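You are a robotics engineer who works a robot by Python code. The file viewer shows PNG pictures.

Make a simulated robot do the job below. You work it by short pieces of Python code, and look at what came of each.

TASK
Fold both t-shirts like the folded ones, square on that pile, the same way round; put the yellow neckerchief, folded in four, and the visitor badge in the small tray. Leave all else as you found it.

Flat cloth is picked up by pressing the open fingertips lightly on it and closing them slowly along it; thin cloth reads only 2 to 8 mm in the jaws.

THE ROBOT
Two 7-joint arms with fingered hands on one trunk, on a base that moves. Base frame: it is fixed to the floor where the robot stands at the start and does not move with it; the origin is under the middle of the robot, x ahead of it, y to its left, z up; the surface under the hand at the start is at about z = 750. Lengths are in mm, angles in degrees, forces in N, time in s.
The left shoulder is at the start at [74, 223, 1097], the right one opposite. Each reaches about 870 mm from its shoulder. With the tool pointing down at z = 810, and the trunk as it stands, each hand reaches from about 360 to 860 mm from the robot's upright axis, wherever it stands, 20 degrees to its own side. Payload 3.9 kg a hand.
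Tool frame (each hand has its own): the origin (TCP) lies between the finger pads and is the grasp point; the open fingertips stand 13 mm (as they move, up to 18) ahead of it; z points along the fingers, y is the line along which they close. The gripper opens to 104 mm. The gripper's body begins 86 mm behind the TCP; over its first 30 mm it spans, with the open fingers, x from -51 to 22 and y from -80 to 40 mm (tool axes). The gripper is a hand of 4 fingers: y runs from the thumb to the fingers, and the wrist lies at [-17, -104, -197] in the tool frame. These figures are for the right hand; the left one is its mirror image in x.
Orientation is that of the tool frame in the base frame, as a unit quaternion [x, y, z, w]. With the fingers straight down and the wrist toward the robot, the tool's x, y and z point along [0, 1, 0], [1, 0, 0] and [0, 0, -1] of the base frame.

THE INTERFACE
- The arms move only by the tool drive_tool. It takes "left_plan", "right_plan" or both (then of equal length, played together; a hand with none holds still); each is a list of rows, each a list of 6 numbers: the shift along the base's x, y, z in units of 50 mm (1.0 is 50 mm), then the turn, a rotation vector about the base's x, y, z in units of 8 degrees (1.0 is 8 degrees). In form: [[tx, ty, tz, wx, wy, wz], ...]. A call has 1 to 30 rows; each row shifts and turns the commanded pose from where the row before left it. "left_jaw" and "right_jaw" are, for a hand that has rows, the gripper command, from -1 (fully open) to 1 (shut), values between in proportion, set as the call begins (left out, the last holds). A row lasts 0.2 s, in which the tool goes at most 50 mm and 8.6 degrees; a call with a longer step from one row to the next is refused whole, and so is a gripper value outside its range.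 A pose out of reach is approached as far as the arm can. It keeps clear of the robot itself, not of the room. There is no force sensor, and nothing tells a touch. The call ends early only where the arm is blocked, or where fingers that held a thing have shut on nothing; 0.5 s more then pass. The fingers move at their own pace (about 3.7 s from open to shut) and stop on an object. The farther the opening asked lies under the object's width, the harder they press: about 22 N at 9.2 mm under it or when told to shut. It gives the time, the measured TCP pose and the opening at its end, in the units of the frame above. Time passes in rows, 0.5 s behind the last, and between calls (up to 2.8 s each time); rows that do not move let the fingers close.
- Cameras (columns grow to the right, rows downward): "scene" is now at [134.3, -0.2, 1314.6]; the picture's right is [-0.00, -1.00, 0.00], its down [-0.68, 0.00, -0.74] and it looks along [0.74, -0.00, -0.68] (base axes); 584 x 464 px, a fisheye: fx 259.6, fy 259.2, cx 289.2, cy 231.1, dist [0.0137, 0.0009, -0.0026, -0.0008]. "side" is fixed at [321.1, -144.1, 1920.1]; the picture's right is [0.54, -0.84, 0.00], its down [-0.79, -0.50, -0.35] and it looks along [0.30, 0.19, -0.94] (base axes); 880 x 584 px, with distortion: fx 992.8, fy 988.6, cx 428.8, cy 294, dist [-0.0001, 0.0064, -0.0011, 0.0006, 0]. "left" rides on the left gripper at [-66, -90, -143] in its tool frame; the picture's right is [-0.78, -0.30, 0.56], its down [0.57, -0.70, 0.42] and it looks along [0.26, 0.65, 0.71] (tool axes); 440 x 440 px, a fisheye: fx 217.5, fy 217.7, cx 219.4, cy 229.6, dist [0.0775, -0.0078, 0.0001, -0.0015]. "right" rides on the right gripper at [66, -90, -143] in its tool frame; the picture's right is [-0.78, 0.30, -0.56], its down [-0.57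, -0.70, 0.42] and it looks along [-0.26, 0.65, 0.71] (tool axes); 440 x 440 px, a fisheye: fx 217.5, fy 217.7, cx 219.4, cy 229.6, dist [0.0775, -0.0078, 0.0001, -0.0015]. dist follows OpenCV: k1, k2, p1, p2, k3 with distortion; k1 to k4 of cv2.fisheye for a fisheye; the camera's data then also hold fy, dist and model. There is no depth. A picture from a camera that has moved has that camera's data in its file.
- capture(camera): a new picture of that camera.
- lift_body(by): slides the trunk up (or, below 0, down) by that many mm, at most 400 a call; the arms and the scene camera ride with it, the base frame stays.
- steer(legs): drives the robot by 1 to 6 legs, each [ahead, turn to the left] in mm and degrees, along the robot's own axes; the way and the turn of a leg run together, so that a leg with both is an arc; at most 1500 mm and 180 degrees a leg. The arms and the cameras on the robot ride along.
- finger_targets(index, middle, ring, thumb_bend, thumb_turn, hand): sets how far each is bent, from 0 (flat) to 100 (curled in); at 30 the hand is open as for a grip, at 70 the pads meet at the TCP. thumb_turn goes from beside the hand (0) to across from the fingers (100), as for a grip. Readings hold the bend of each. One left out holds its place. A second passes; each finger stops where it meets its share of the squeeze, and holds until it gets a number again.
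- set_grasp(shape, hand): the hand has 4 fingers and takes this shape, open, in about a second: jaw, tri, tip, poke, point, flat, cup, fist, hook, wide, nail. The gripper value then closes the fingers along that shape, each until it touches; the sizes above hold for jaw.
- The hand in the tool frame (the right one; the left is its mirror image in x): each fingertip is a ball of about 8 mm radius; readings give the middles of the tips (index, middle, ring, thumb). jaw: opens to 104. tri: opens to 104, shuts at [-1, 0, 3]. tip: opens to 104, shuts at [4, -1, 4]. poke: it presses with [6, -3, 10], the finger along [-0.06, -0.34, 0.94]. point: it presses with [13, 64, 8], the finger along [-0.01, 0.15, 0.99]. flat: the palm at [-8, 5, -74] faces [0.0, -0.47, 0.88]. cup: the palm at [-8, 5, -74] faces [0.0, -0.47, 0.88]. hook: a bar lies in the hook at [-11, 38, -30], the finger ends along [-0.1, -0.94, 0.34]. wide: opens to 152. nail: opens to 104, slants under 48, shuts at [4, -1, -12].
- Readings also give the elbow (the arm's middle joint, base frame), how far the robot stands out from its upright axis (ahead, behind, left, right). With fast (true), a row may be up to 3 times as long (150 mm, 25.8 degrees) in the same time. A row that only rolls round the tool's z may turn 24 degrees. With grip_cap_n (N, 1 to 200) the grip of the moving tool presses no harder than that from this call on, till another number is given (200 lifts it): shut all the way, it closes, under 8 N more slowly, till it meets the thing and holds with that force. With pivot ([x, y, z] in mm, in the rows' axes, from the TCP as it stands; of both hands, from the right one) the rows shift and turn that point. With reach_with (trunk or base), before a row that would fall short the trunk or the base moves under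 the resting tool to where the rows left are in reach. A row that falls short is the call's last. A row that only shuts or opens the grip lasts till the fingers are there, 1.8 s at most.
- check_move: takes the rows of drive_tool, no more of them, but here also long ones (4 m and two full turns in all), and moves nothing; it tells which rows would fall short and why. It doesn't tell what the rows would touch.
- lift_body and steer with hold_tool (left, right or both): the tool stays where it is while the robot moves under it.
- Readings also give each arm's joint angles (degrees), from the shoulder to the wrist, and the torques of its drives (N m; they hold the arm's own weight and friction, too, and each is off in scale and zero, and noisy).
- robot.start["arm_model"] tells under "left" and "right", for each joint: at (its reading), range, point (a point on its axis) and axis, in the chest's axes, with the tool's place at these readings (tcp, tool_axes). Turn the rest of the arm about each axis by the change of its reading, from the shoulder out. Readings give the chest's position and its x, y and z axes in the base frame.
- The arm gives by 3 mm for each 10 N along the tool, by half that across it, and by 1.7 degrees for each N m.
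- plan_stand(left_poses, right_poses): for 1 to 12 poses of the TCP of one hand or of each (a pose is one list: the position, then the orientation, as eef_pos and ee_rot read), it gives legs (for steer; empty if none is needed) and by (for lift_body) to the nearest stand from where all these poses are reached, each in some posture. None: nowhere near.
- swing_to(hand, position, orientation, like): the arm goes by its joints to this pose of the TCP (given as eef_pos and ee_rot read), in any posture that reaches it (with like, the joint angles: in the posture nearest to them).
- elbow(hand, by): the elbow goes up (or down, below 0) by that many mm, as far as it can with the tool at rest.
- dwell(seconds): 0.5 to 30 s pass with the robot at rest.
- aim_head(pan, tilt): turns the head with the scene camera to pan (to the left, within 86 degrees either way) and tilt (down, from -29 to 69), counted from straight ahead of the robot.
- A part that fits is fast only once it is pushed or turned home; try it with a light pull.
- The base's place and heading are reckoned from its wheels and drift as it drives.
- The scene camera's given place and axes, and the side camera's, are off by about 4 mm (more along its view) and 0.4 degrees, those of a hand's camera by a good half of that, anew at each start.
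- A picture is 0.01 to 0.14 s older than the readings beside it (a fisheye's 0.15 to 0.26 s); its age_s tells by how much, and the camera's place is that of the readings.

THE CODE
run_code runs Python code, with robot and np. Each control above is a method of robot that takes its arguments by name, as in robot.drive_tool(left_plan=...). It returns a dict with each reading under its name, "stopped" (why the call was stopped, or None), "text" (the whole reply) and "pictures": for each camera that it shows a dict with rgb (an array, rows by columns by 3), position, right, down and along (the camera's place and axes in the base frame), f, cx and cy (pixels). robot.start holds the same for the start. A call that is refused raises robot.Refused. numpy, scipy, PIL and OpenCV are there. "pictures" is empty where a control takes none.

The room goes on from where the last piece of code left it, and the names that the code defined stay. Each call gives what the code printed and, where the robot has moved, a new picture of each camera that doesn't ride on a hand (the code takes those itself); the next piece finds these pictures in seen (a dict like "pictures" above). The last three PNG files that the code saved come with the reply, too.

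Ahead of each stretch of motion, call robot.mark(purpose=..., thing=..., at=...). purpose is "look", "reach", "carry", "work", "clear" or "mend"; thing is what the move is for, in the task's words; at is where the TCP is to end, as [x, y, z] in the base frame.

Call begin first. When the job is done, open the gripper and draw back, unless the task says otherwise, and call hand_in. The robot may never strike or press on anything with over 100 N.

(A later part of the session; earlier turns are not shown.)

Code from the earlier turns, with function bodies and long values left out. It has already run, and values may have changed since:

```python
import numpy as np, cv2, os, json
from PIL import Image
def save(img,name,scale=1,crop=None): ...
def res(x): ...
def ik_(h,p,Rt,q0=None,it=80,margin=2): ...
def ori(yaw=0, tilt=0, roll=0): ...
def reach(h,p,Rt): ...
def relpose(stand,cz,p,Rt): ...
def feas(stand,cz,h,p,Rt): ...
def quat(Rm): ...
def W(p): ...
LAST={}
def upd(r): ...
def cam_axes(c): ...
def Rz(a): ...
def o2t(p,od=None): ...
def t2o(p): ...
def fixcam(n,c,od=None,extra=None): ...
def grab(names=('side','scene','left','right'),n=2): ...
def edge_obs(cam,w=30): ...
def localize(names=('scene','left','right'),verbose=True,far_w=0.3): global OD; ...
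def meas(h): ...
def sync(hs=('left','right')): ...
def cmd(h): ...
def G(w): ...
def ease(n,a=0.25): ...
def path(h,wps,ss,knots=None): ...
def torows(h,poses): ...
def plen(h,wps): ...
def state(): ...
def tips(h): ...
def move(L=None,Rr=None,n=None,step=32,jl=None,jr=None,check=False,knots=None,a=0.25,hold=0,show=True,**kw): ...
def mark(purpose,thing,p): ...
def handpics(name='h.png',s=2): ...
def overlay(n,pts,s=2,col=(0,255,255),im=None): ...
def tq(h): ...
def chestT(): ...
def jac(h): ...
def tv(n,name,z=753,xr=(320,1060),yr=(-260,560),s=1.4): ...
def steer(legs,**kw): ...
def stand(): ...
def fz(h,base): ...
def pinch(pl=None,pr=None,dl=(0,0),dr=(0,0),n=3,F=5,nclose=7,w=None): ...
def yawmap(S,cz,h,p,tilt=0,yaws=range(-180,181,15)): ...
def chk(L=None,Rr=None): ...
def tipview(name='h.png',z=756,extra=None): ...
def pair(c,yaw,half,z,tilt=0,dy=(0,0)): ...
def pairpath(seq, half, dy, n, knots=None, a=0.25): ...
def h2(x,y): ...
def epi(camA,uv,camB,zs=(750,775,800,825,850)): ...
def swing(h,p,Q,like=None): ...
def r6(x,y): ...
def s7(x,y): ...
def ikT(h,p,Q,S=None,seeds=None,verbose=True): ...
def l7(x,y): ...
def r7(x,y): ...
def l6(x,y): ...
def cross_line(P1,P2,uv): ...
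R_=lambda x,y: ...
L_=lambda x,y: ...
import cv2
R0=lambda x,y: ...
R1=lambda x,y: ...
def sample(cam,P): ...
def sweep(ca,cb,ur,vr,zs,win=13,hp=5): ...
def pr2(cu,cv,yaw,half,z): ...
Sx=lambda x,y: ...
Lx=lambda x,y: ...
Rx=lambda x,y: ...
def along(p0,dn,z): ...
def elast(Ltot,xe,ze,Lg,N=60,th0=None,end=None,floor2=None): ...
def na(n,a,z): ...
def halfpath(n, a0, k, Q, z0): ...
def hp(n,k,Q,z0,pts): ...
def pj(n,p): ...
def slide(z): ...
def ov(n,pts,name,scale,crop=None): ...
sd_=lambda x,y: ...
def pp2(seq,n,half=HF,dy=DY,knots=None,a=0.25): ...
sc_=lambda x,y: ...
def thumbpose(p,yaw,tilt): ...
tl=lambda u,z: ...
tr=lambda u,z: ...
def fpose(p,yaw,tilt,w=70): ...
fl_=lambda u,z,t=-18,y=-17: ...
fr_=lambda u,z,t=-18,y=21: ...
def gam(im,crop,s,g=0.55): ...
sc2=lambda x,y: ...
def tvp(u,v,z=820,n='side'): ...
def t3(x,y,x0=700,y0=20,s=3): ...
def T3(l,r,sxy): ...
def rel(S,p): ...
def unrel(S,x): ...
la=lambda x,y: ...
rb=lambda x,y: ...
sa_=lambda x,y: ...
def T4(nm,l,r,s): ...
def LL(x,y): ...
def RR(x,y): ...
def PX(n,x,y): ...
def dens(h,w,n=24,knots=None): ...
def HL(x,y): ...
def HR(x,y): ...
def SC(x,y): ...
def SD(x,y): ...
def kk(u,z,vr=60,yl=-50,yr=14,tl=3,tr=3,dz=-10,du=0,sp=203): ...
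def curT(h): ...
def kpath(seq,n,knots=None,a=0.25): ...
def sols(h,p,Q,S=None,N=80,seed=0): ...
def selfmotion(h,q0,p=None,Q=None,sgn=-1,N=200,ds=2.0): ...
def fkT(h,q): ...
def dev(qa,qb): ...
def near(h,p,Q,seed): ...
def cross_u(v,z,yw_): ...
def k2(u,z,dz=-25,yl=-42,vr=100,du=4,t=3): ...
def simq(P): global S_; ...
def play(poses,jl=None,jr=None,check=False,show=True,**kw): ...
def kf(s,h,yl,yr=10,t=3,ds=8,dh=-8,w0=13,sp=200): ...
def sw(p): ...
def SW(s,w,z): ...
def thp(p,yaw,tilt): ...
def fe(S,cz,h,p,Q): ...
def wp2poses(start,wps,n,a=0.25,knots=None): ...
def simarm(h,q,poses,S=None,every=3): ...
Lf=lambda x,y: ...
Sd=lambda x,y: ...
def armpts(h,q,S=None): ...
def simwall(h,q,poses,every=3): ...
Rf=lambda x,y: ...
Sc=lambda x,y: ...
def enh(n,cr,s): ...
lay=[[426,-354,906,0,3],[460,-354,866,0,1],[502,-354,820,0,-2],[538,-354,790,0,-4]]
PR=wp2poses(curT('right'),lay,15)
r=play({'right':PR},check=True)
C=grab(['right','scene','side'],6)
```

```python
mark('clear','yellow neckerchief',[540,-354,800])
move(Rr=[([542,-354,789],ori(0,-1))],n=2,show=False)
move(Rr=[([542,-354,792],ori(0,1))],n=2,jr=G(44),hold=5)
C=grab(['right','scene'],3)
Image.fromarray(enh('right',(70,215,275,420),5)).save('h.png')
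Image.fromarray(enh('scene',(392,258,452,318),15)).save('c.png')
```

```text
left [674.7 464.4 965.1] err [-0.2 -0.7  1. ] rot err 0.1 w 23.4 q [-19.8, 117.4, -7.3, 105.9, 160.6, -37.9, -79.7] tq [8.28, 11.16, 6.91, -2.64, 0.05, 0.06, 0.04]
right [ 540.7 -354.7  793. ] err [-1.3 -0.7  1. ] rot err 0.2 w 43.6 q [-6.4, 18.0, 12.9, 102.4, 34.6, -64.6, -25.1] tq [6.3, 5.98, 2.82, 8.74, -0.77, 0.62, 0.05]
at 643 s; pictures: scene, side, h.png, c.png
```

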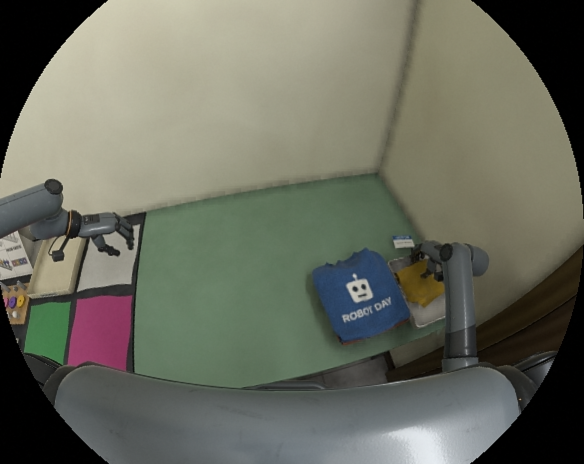

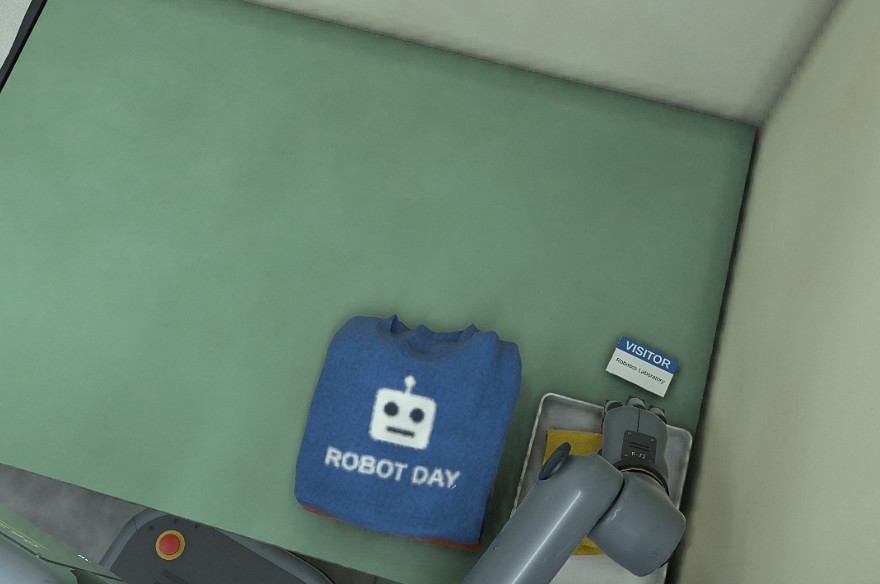

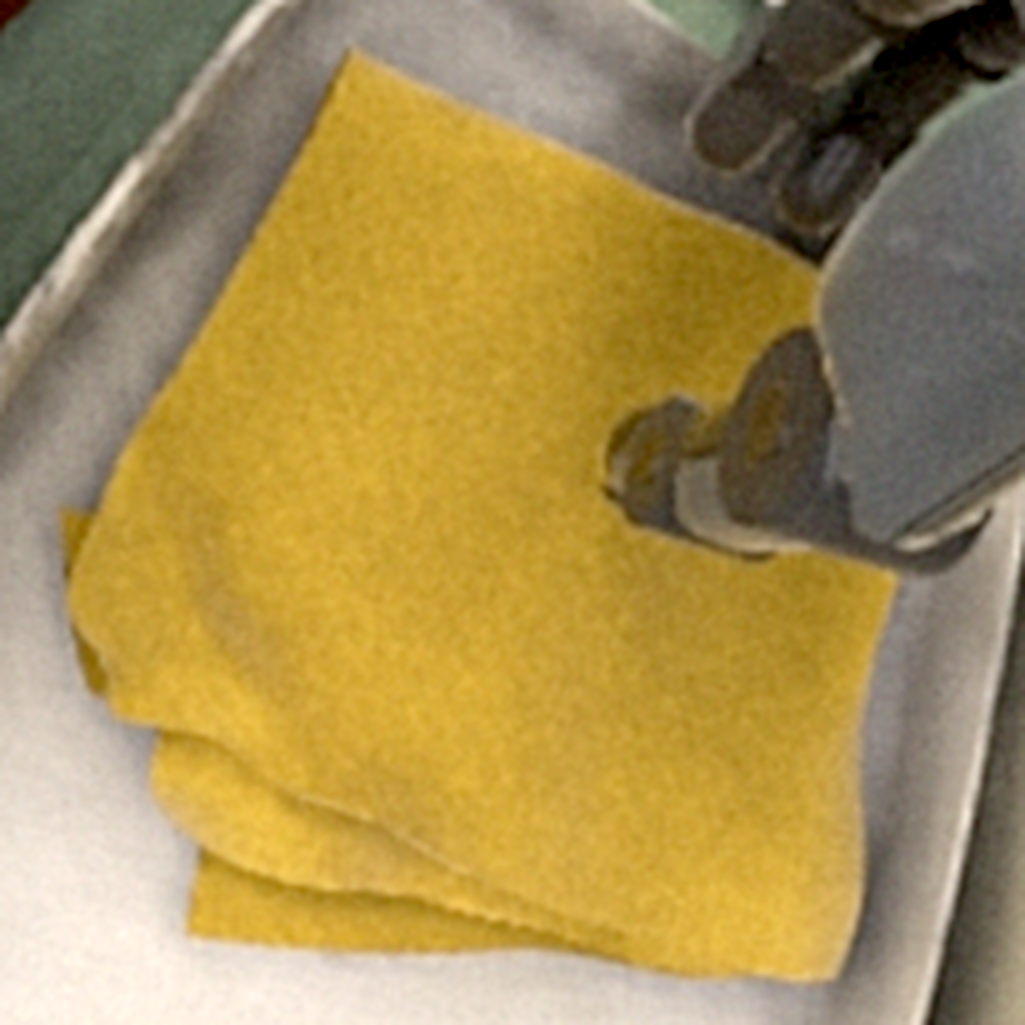

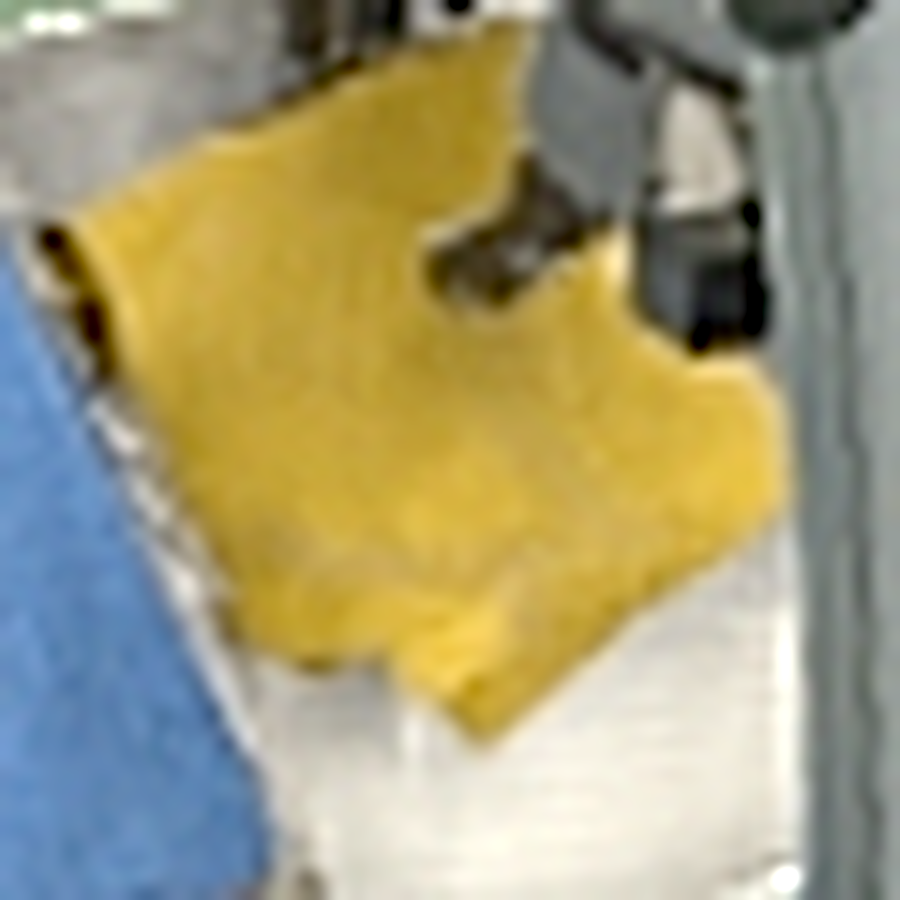

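```python
PR=wp2poses(curT('right'),[[546,-355,825,0,1],[600,-365,850,-5,1],[660,-375,825,-11,1]],11)
r=play({'right':PR},check=True); simwall('right',LAST['right_joint angles'],PR,every=5)
if 'every row' in r['text']:
    mark('reach','visitor badge',[666,-376,765])
    play({'right':PR[:3]},show=False) if False else None
    play({'right':PR},jr=G(66)); print(o2t(LAST['right_elbow']))
    C=grab(['right','scene','side'],4); save(C['right']['rgb'],'h.png',2); Image.fromarray(enh('scene',(380,225,475,335),9)).save('c.png')
    tv('right','t3.png',z=760,xr=(580,740),yr=(-460,-300),s=5)
```

```text
every row is in reach
right fingertips at the last pose, as now bent (base frame): [[765.0, -167.0, 822.0], [768.0, -187.0, 822.0], [769.0, -208.0, 826.0], [706.0, -181.0, 822.0]]
[[ 542. -354.  799.   -6.   18.   13.  103.   35.  -66.  -25.    0.  144. -175.  975. -262. -433. -416.]
 [ 596. -364.  850.    3.   20.   12.  100.   29.  -70.  -15.    0.  194. -192.  981. -279. -433. -423.]
 [ 660. -375.  825.   14.   18.    9.   84.   22.  -63.   -9.    0.  251. -193.  991. -278. -431. -428.]]
left [674.8 464.5 965.1] err [-0.1 -0.6  1. ] rot err 0.1 w 23.4 q [-19.9, 117.4, -7.2, 105.9, 160.6, -37.9, -79.7] tq [8.16, 10.66, 6.93, -2.65, 0.05, 0.02, 0.06]
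right [ 658.9 -375.9  825.6] err [-1.1 -0.9  0.6] rot err 0.4 w 65.2 q [13.9, 18.2, 9.3, 84.4, 21.9, -63.0, -9.1] tq [10.83, 5.6, 2.65, 9.41, -1.0, 0.87, 0.14]
[ 250.48 -191.27  991.1 ]
at 646 s; pictures: scene, side, h.png, c.png, t3.png
```

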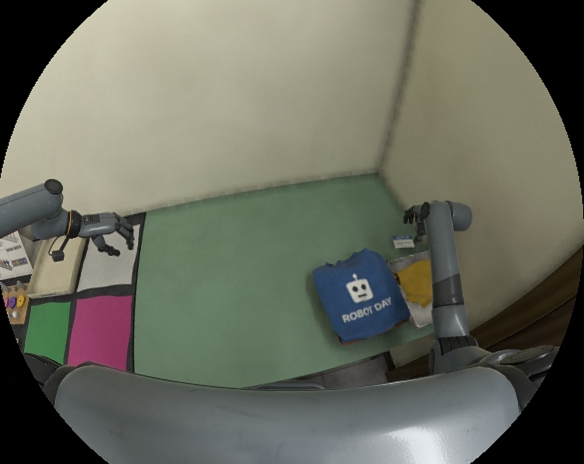

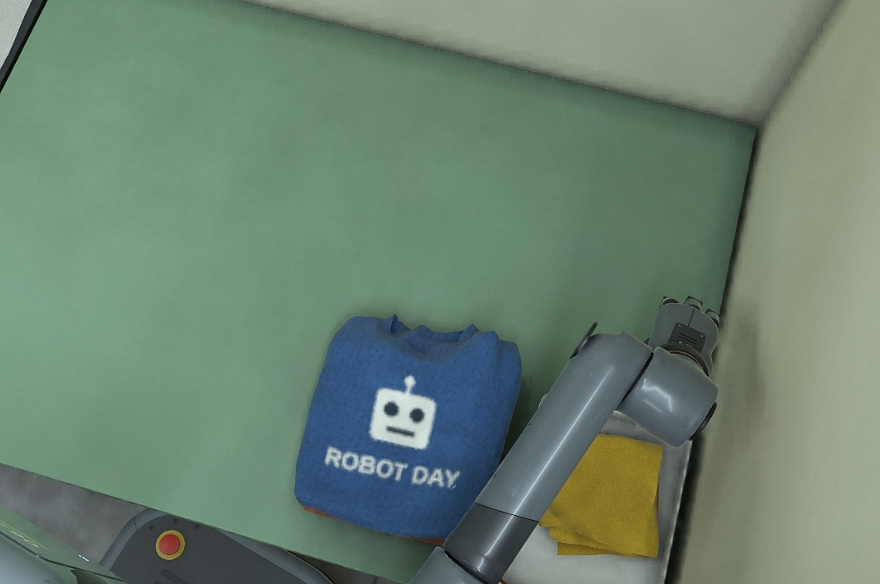

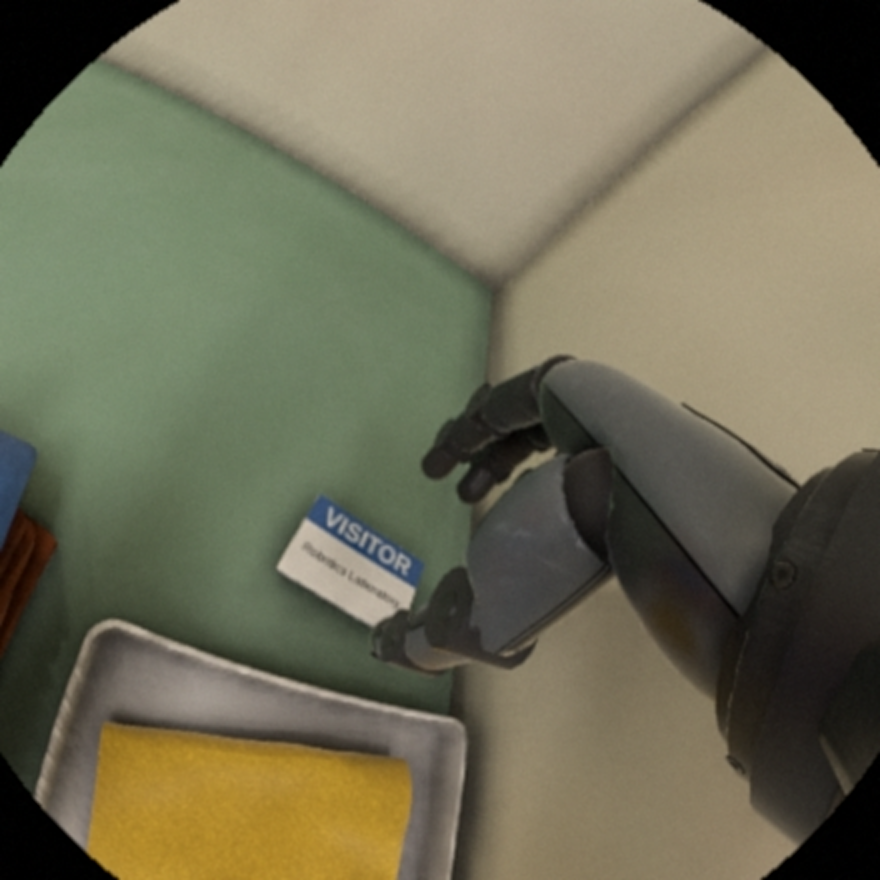

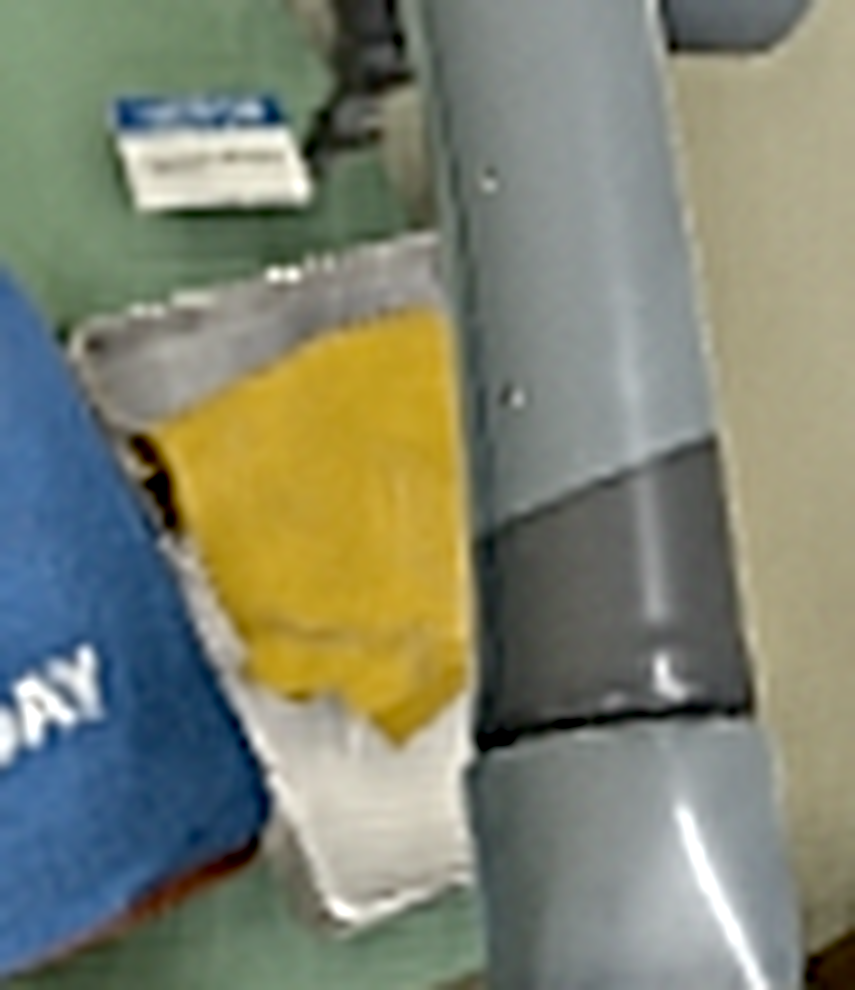

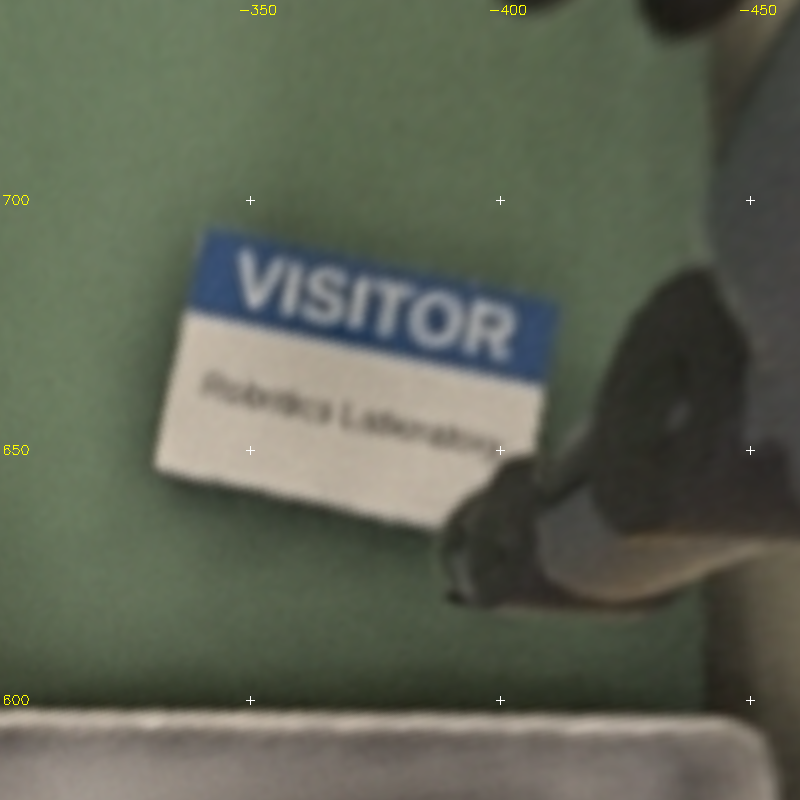

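```python
move(Rr=[([666,-372,790],ori(-11,0.7)),([666,-372,766],ori(-11,0.7))],n=6)
print(tips('right'))
C=grab(['right','scene'],3); Image.fromarray(enh('right',(120,180,290,350),5)).save('h.png'); tv('right','t3.png',z=756,xr=(580,740),yr=(-460,-300),s=5)
```

```text
left [674.8 464.4 965.2] err [-0.1 -0.7  1.1] rot err 0.1 w 23.4 q [-19.9, 117.4, -7.2, 105.9, 160.6, -37.9, -79.7] tq [8.22, 11.07, 7.08, -2.63, 0.05, 0.04, 0.04]
right [ 665.2 -372.2  767.2] err [-0.8 -0.2  1.2] rot err 0.3 w 65.2 q [15.4, 17.0, 7.6, 73.8, 21.7, -54.0, -10.9] tq [11.99, 5.7, 1.92, 8.68, -0.99, 0.89, 0.02]
[[ 706.71 -370.25  764.02]
 [ 703.11 -390.74  764.11]
 [ 697.37 -413.05  767.28]
 [ 624.43 -364.04  763.67]]
at 647 s; pictures: scene, side, h.png, t3.png
```

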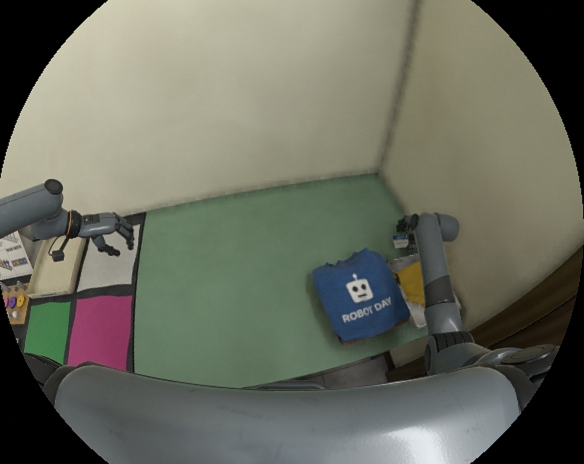

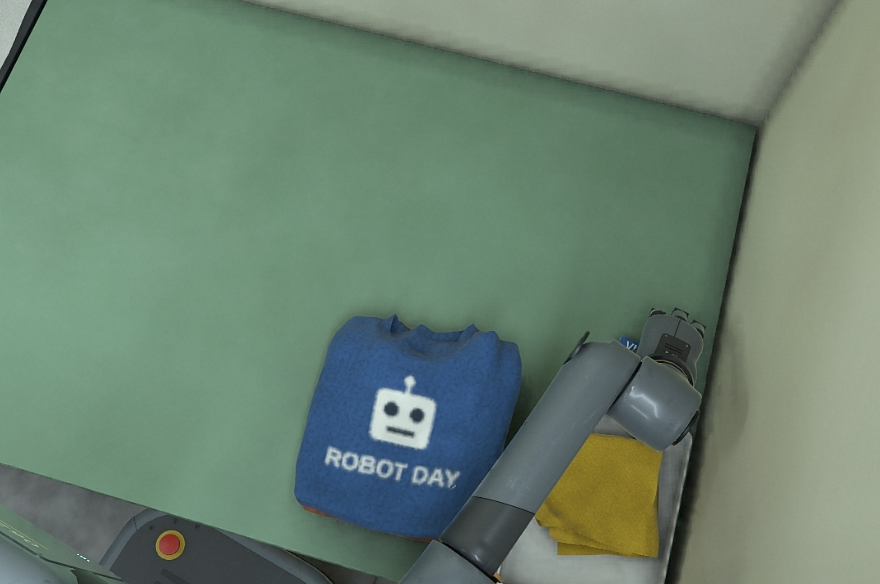

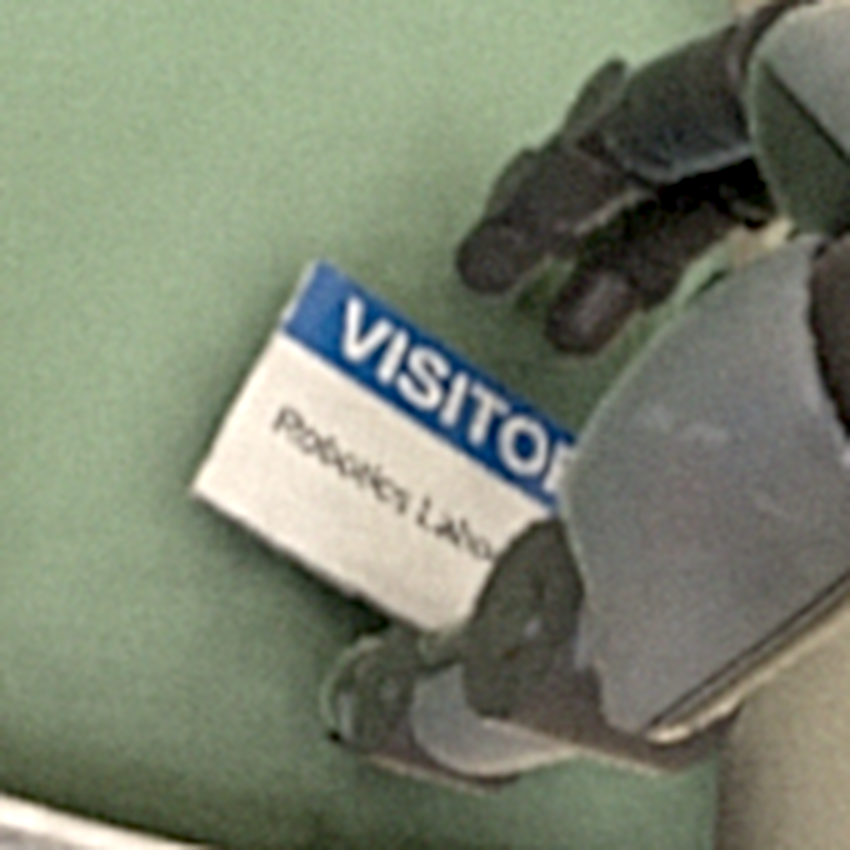

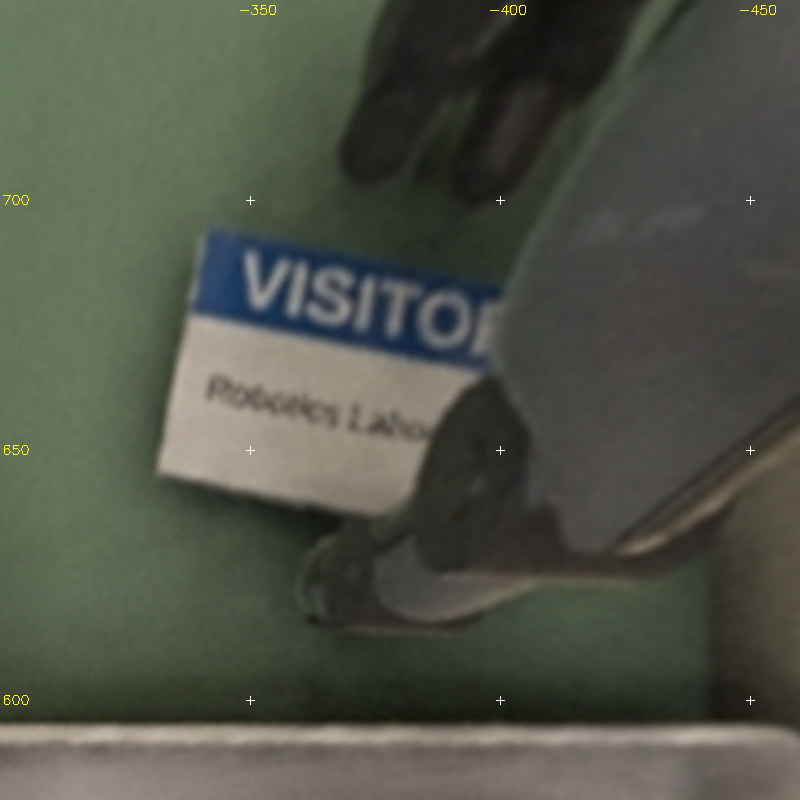

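```python
move(Rr=[([664,-372,760],ori(-11,0.7))],n=3)
print(tips('right'))
```

```text
left [674.6 464.5 965.2] err [-0.3 -0.5  1.1] rot err 0.1 w 23.4 q [-19.9, 117.4, -7.2, 105.9, 160.5, -37.9, -79.7] tq [8.21, 10.8, 7.0, -2.63, 0.02, 0.07, 0.05]
right [ 663.4 -372.9  762.1] err [-0.6 -0.9  2.1] rot err 0.4 w 65.2 q [15.2, 17.0, 7.5, 73.2, 21.9, -53.1, -11.3] tq [10.38, 5.63, 1.88, 7.82, -0.86, 0.65, -0.01]
[[ 704.94 -370.97  759.  ]
 [ 701.34 -391.47  759.06]
 [ 695.6  -413.78  762.19]
 [ 622.66 -364.77  758.51]]
at 648 s; pictures: scene, side
```

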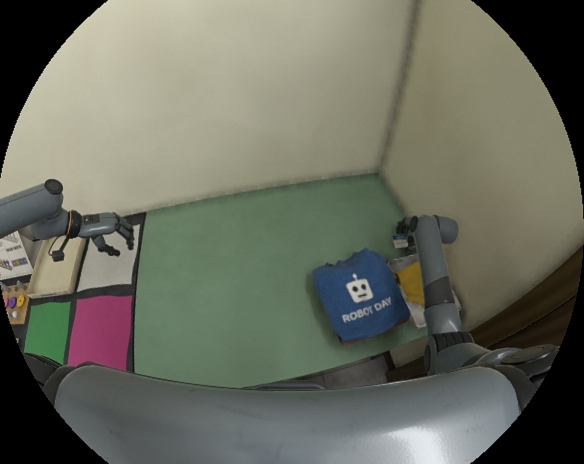

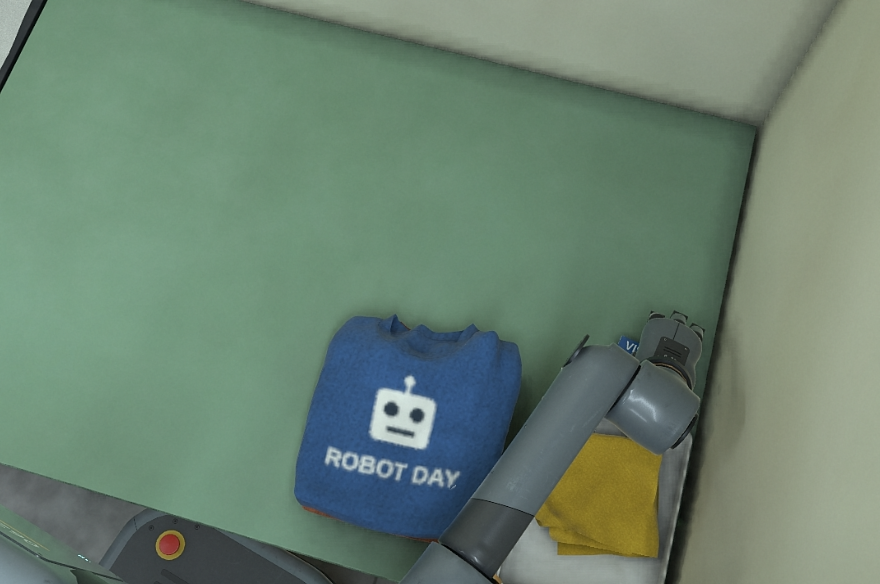

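```python
move(Rr=[([664,-372,760.5],ori(-11,0.7))],n=1,jr=1,hold=6,grip_cap_n=7)
print(tips('right'),LAST['right_fingertips'])
C=grab(['right'],3); Image.fromarray(enh('right',(120,180,290,350),5)).save('h.png')
```

```text
left [674.4 464.7 965.2] err [-0.4 -0.4  1.1] rot err 0.0 w 23.4 q [-19.9, 117.4, -7.2, 105.9, 160.5, -37.9, -79.7] tq [8.34, 10.98, 6.89, -2.54, 0.05, 0.08, 0.03]
right [ 662.7 -372.9  761.9] err [-1.3 -0.9  1.4] rot err 0.3 w 43.9 q [15.2, 17.0, 7.5, 73.2, 21.8, -53.2, -11.3] tq [10.64, 5.14, 1.46, 8.02, -0.84, 0.53, 0.04]
[[ 690.9  -369.23  758.  ]
 [ 687.65 -389.48  757.92]
 [ 682.38 -409.43  761.92]
 [ 628.6  -366.52  758.21]] [[9.2, 26.9, 4.2], [-11.3, 27.7, 4.3], [-31.9, 26.5, 0.3], [-0.4, -34.7, 3.3]]
at 651 s; pictures: scene, side, h.png
```

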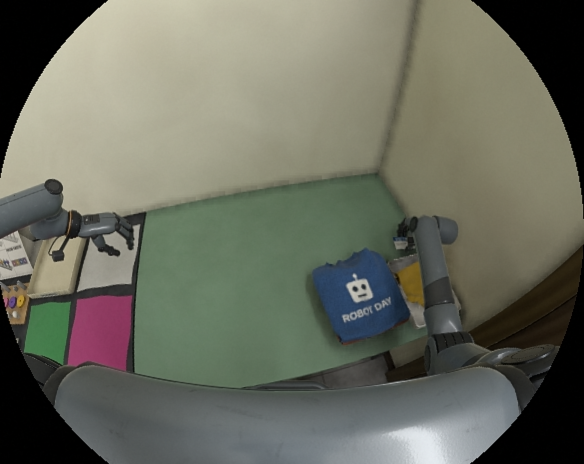

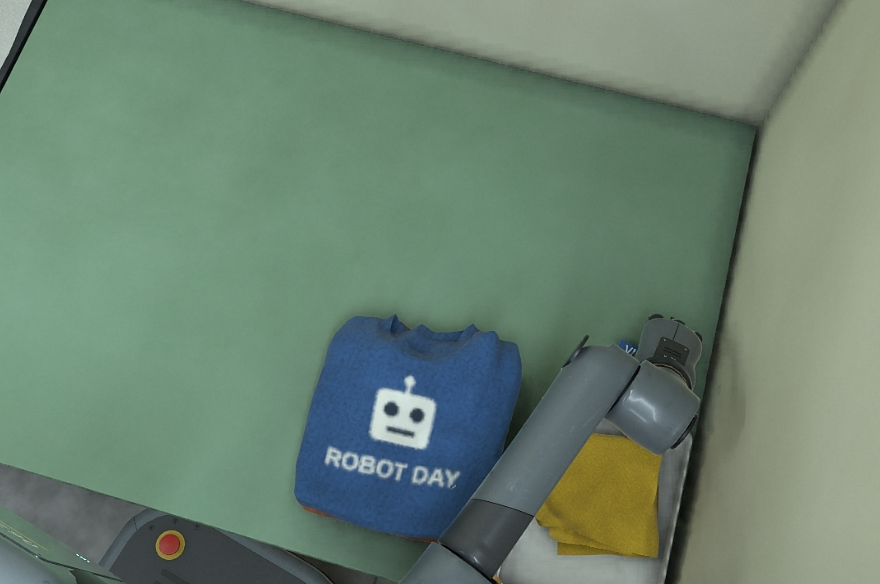

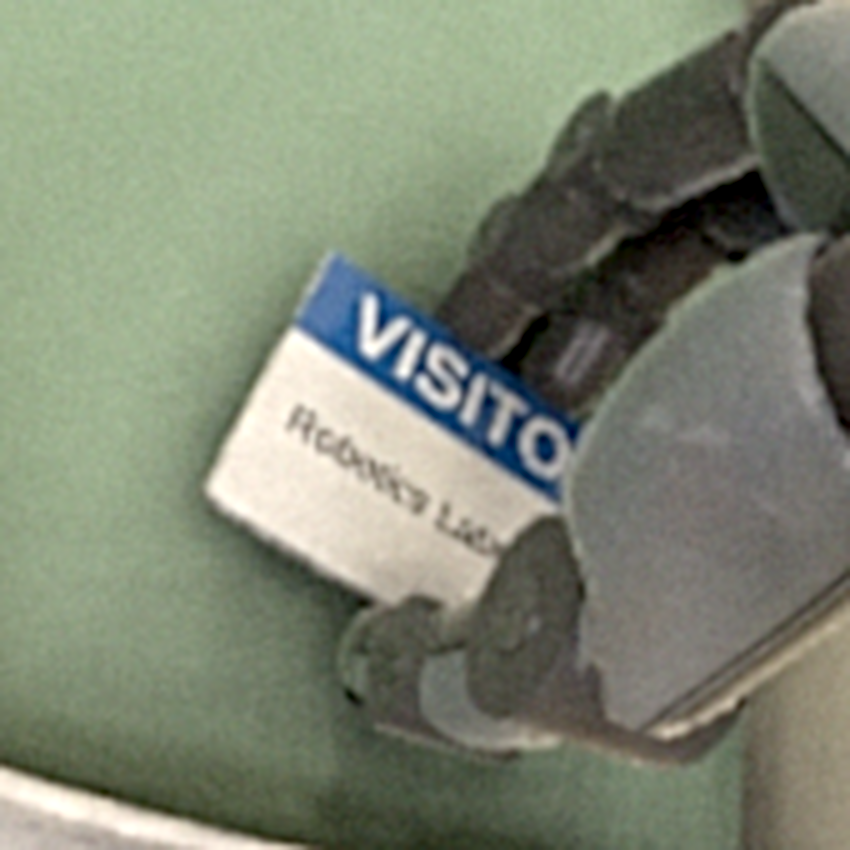

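```python
mark('carry','visitor badge',[428,-368,778])
move(Rr=[([664,-372,785],ori(-11,0.7))],n=5)
print(LAST['right_fingertips'])
C=grab(['right','scene'],3); Image.fromarray(np.hstack([enh('right',(120,180,290,350),5),enh('scene',(385,215,435,265),17)])).save('h.png')
```

```text
left [674.8 464.5 965.1] err [-0.1 -0.6  1. ] rot err 0.1 w 23.4 q [-19.9, 117.4, -7.2, 105.9, 160.6, -37.9, -79.7] tq [8.21, 10.89, 6.86, -2.53, 0.03, 0.04, 0.04]
right [ 662.9 -372.8  786. ] err [-1.1 -0.8  1. ] rot err 0.3 w 43.6 q [14.6, 17.4, 7.9, 77.7, 21.5, -57.0, -10.0] tq [11.76, 6.23, 2.26, 9.16, -0.9, 0.74, 0.05]
[[9.2, 26.9, 4.2], [-11.3, 27.7, 4.3], [-31.3, 24.1, 1.0], [-1.4, -35.8, 3.7]]
at 652 s; pictures: scene, side, h.png
```

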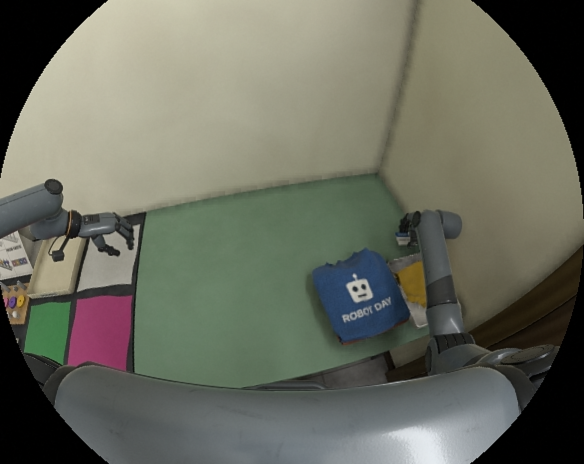

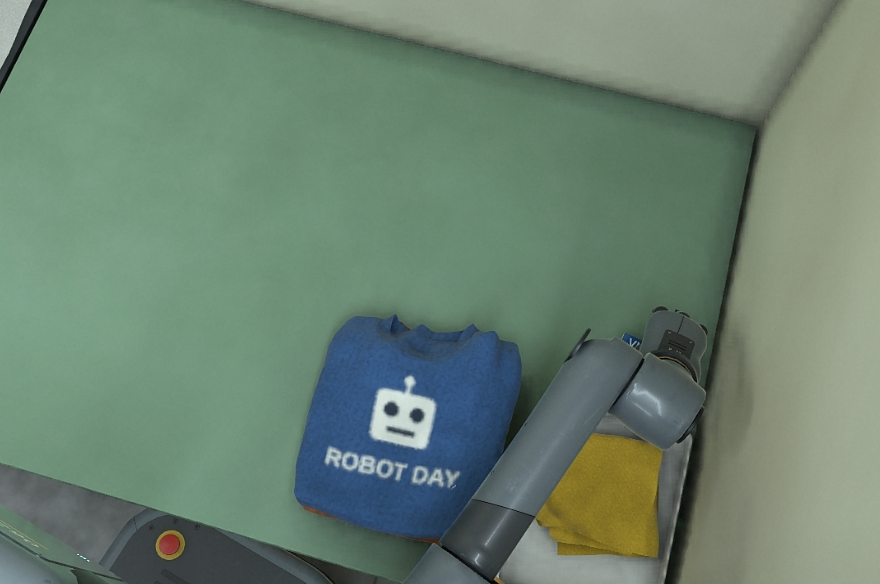

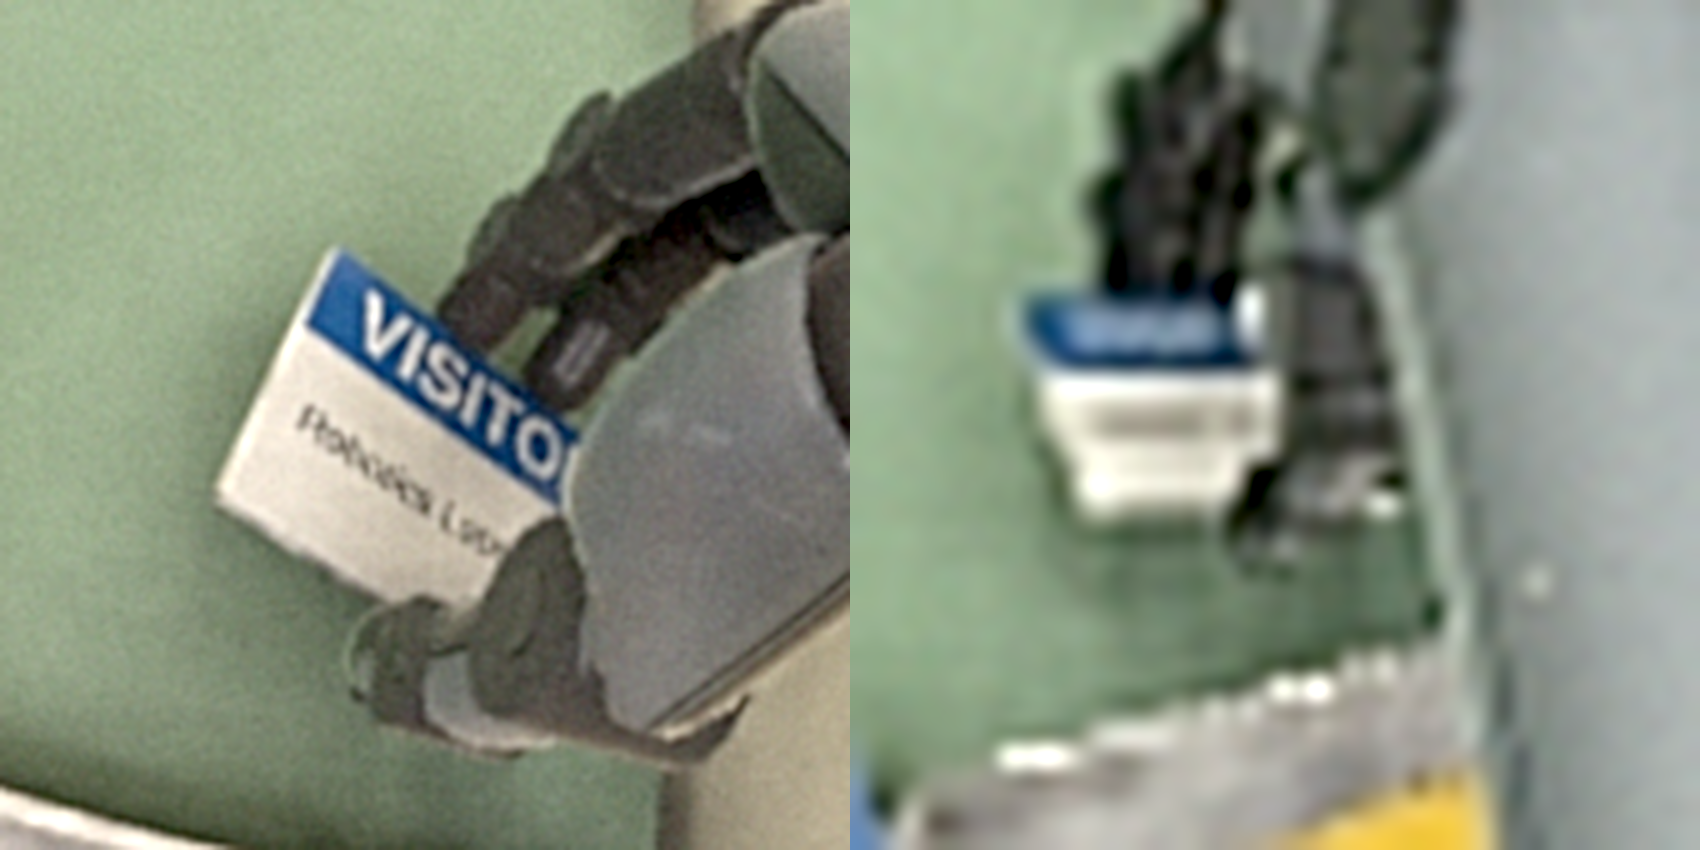

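```python
C=grab(['side','scene','right'],4)
tv('side','t2.png',z=760,xr=(350,620),yr=(-470,-250),s=4); tv('scene','t1.png',z=760,xr=(350,620),yr=(-470,-250),s=4)
save(C['right']['rgb'],'h.png',2)
```

```text
at 652 s; pictures: t2.png, t1.png, h.png
```

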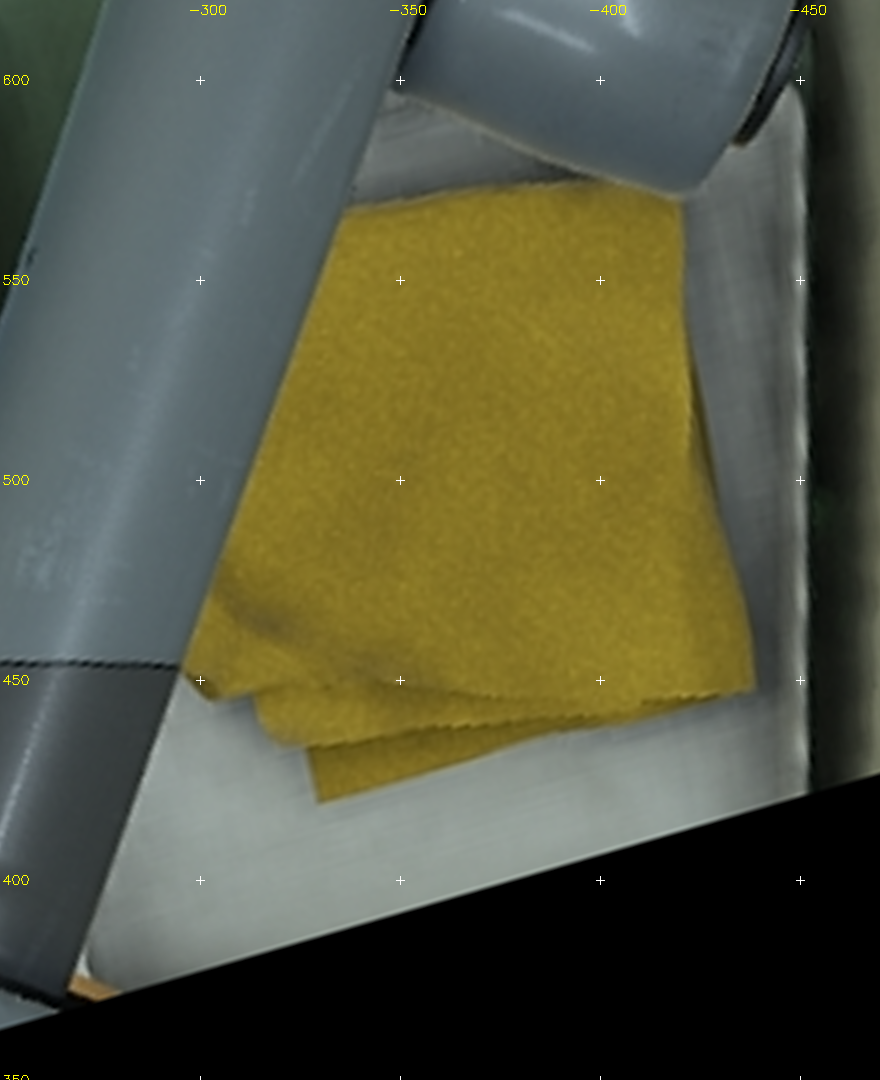

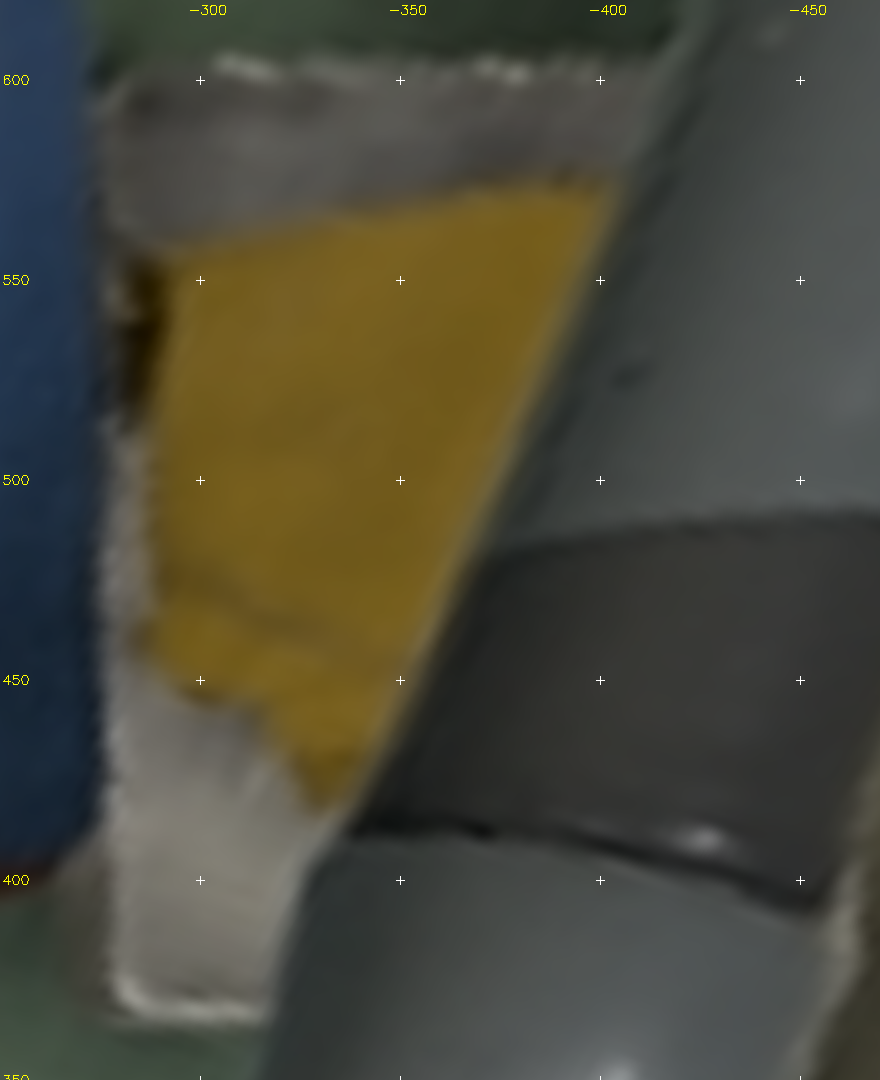

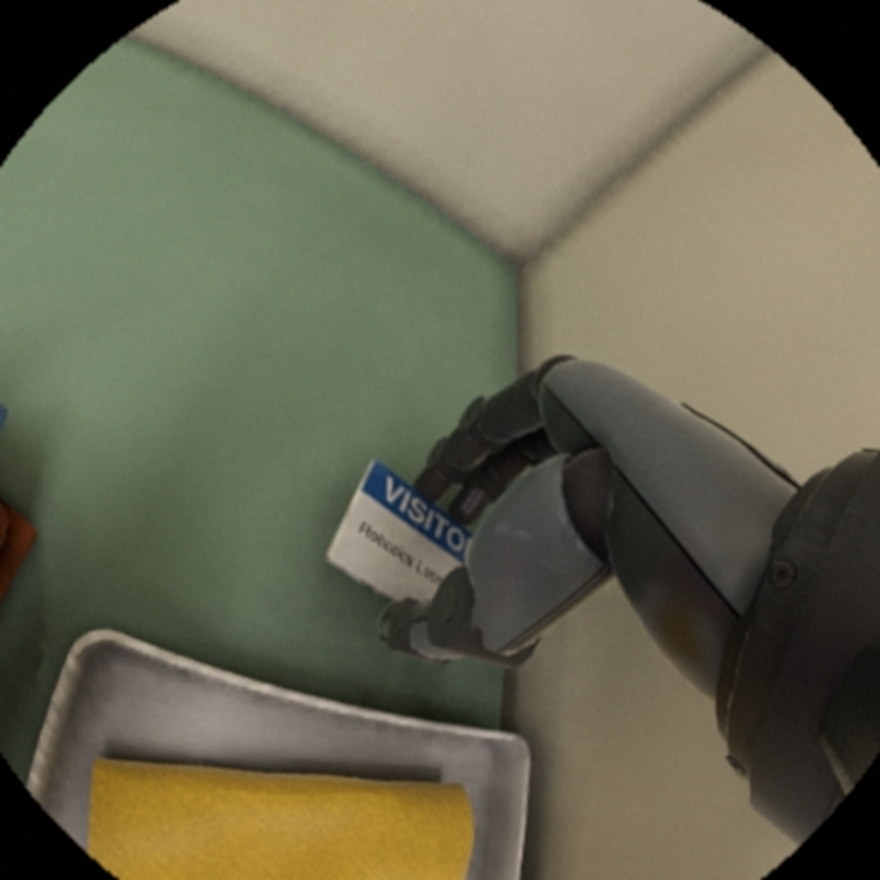

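```python
PR=wp2poses(curT('right'),[[655,-371,812,-10,0.7],[560,-368,828,-6,0.5],[455,-367,815,-3,0],[437,-367,790,-2,0],[436,-367,775,-2,0]],18)
r=play({'right':PR},check=True); simwall('right',LAST['right_joint angles'],PR,every=6)
if 'every row' in r['text']:
    mark('carry','visitor badge',[436,-367,775])
    play({'right':PR}); print(o2t(LAST['right_elbow']),tips('right'))
    C=grab(['right','scene'],3); Image.fromarray(np.hstack([enh('right',(100,170,300,370),4),enh('scene',(400,275,464,339),12.5)])).save('h.png')
```

```text
every row is in reach
right fingertips at the last pose, as now bent (base frame): [[544.0, -218.0, 772.0], [549.0, -237.0, 772.0], [551.0, -259.0, 775.0], [486.0, -243.0, 773.0]]
[[ 663. -372.  791.   15.   18.    8.   78.   22.  -58.  -10.    0.  255. -189.  991. -273. -429. -426.]
 [ 587. -369.  827.    2.   19.   12.   99.   28.  -67.  -15.    0.  186. -186.  978. -273. -433. -425.]
 [ 469. -367.  819.  -17.   18.   18.  114.   38.  -69.  -24.    0.   88. -162.  982. -251. -440. -426.]
 [ 436. -367.  775.  -21.   17.   19.  111.   41.  -63.  -31.    0.   67. -149.  985. -237. -444. -427.]]
left [674.7 464.4 965.2] err [-0.2 -0.7  1.1] rot err 0.1 w 23.4 q [-19.8, 117.5, -7.3, 105.9, 160.7, -38.0, -79.8] tq [8.27, 10.89, 6.92, -2.59, 0.04, 0.1, 0.06]
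right [ 435.  -368.   775.6] err [-1.  -1.   0.6] rot err 0.5 w 42.8 q [-20.9, 16.0, 19.4, 110.9, 40.7, -63.7, -31.4] tq [2.52, 5.37, 3.43, 8.5, -0.76, 0.69, 0.04]
[  68.99 -145.64  982.9 ] [[ 462.29 -359.97  771.38]
 [ 461.61 -380.26  771.55]
 [ 456.54 -400.37  774.42]
 [ 400.11 -367.29  772.74]]
at 656 s; pictures: scene, side, h.png
```

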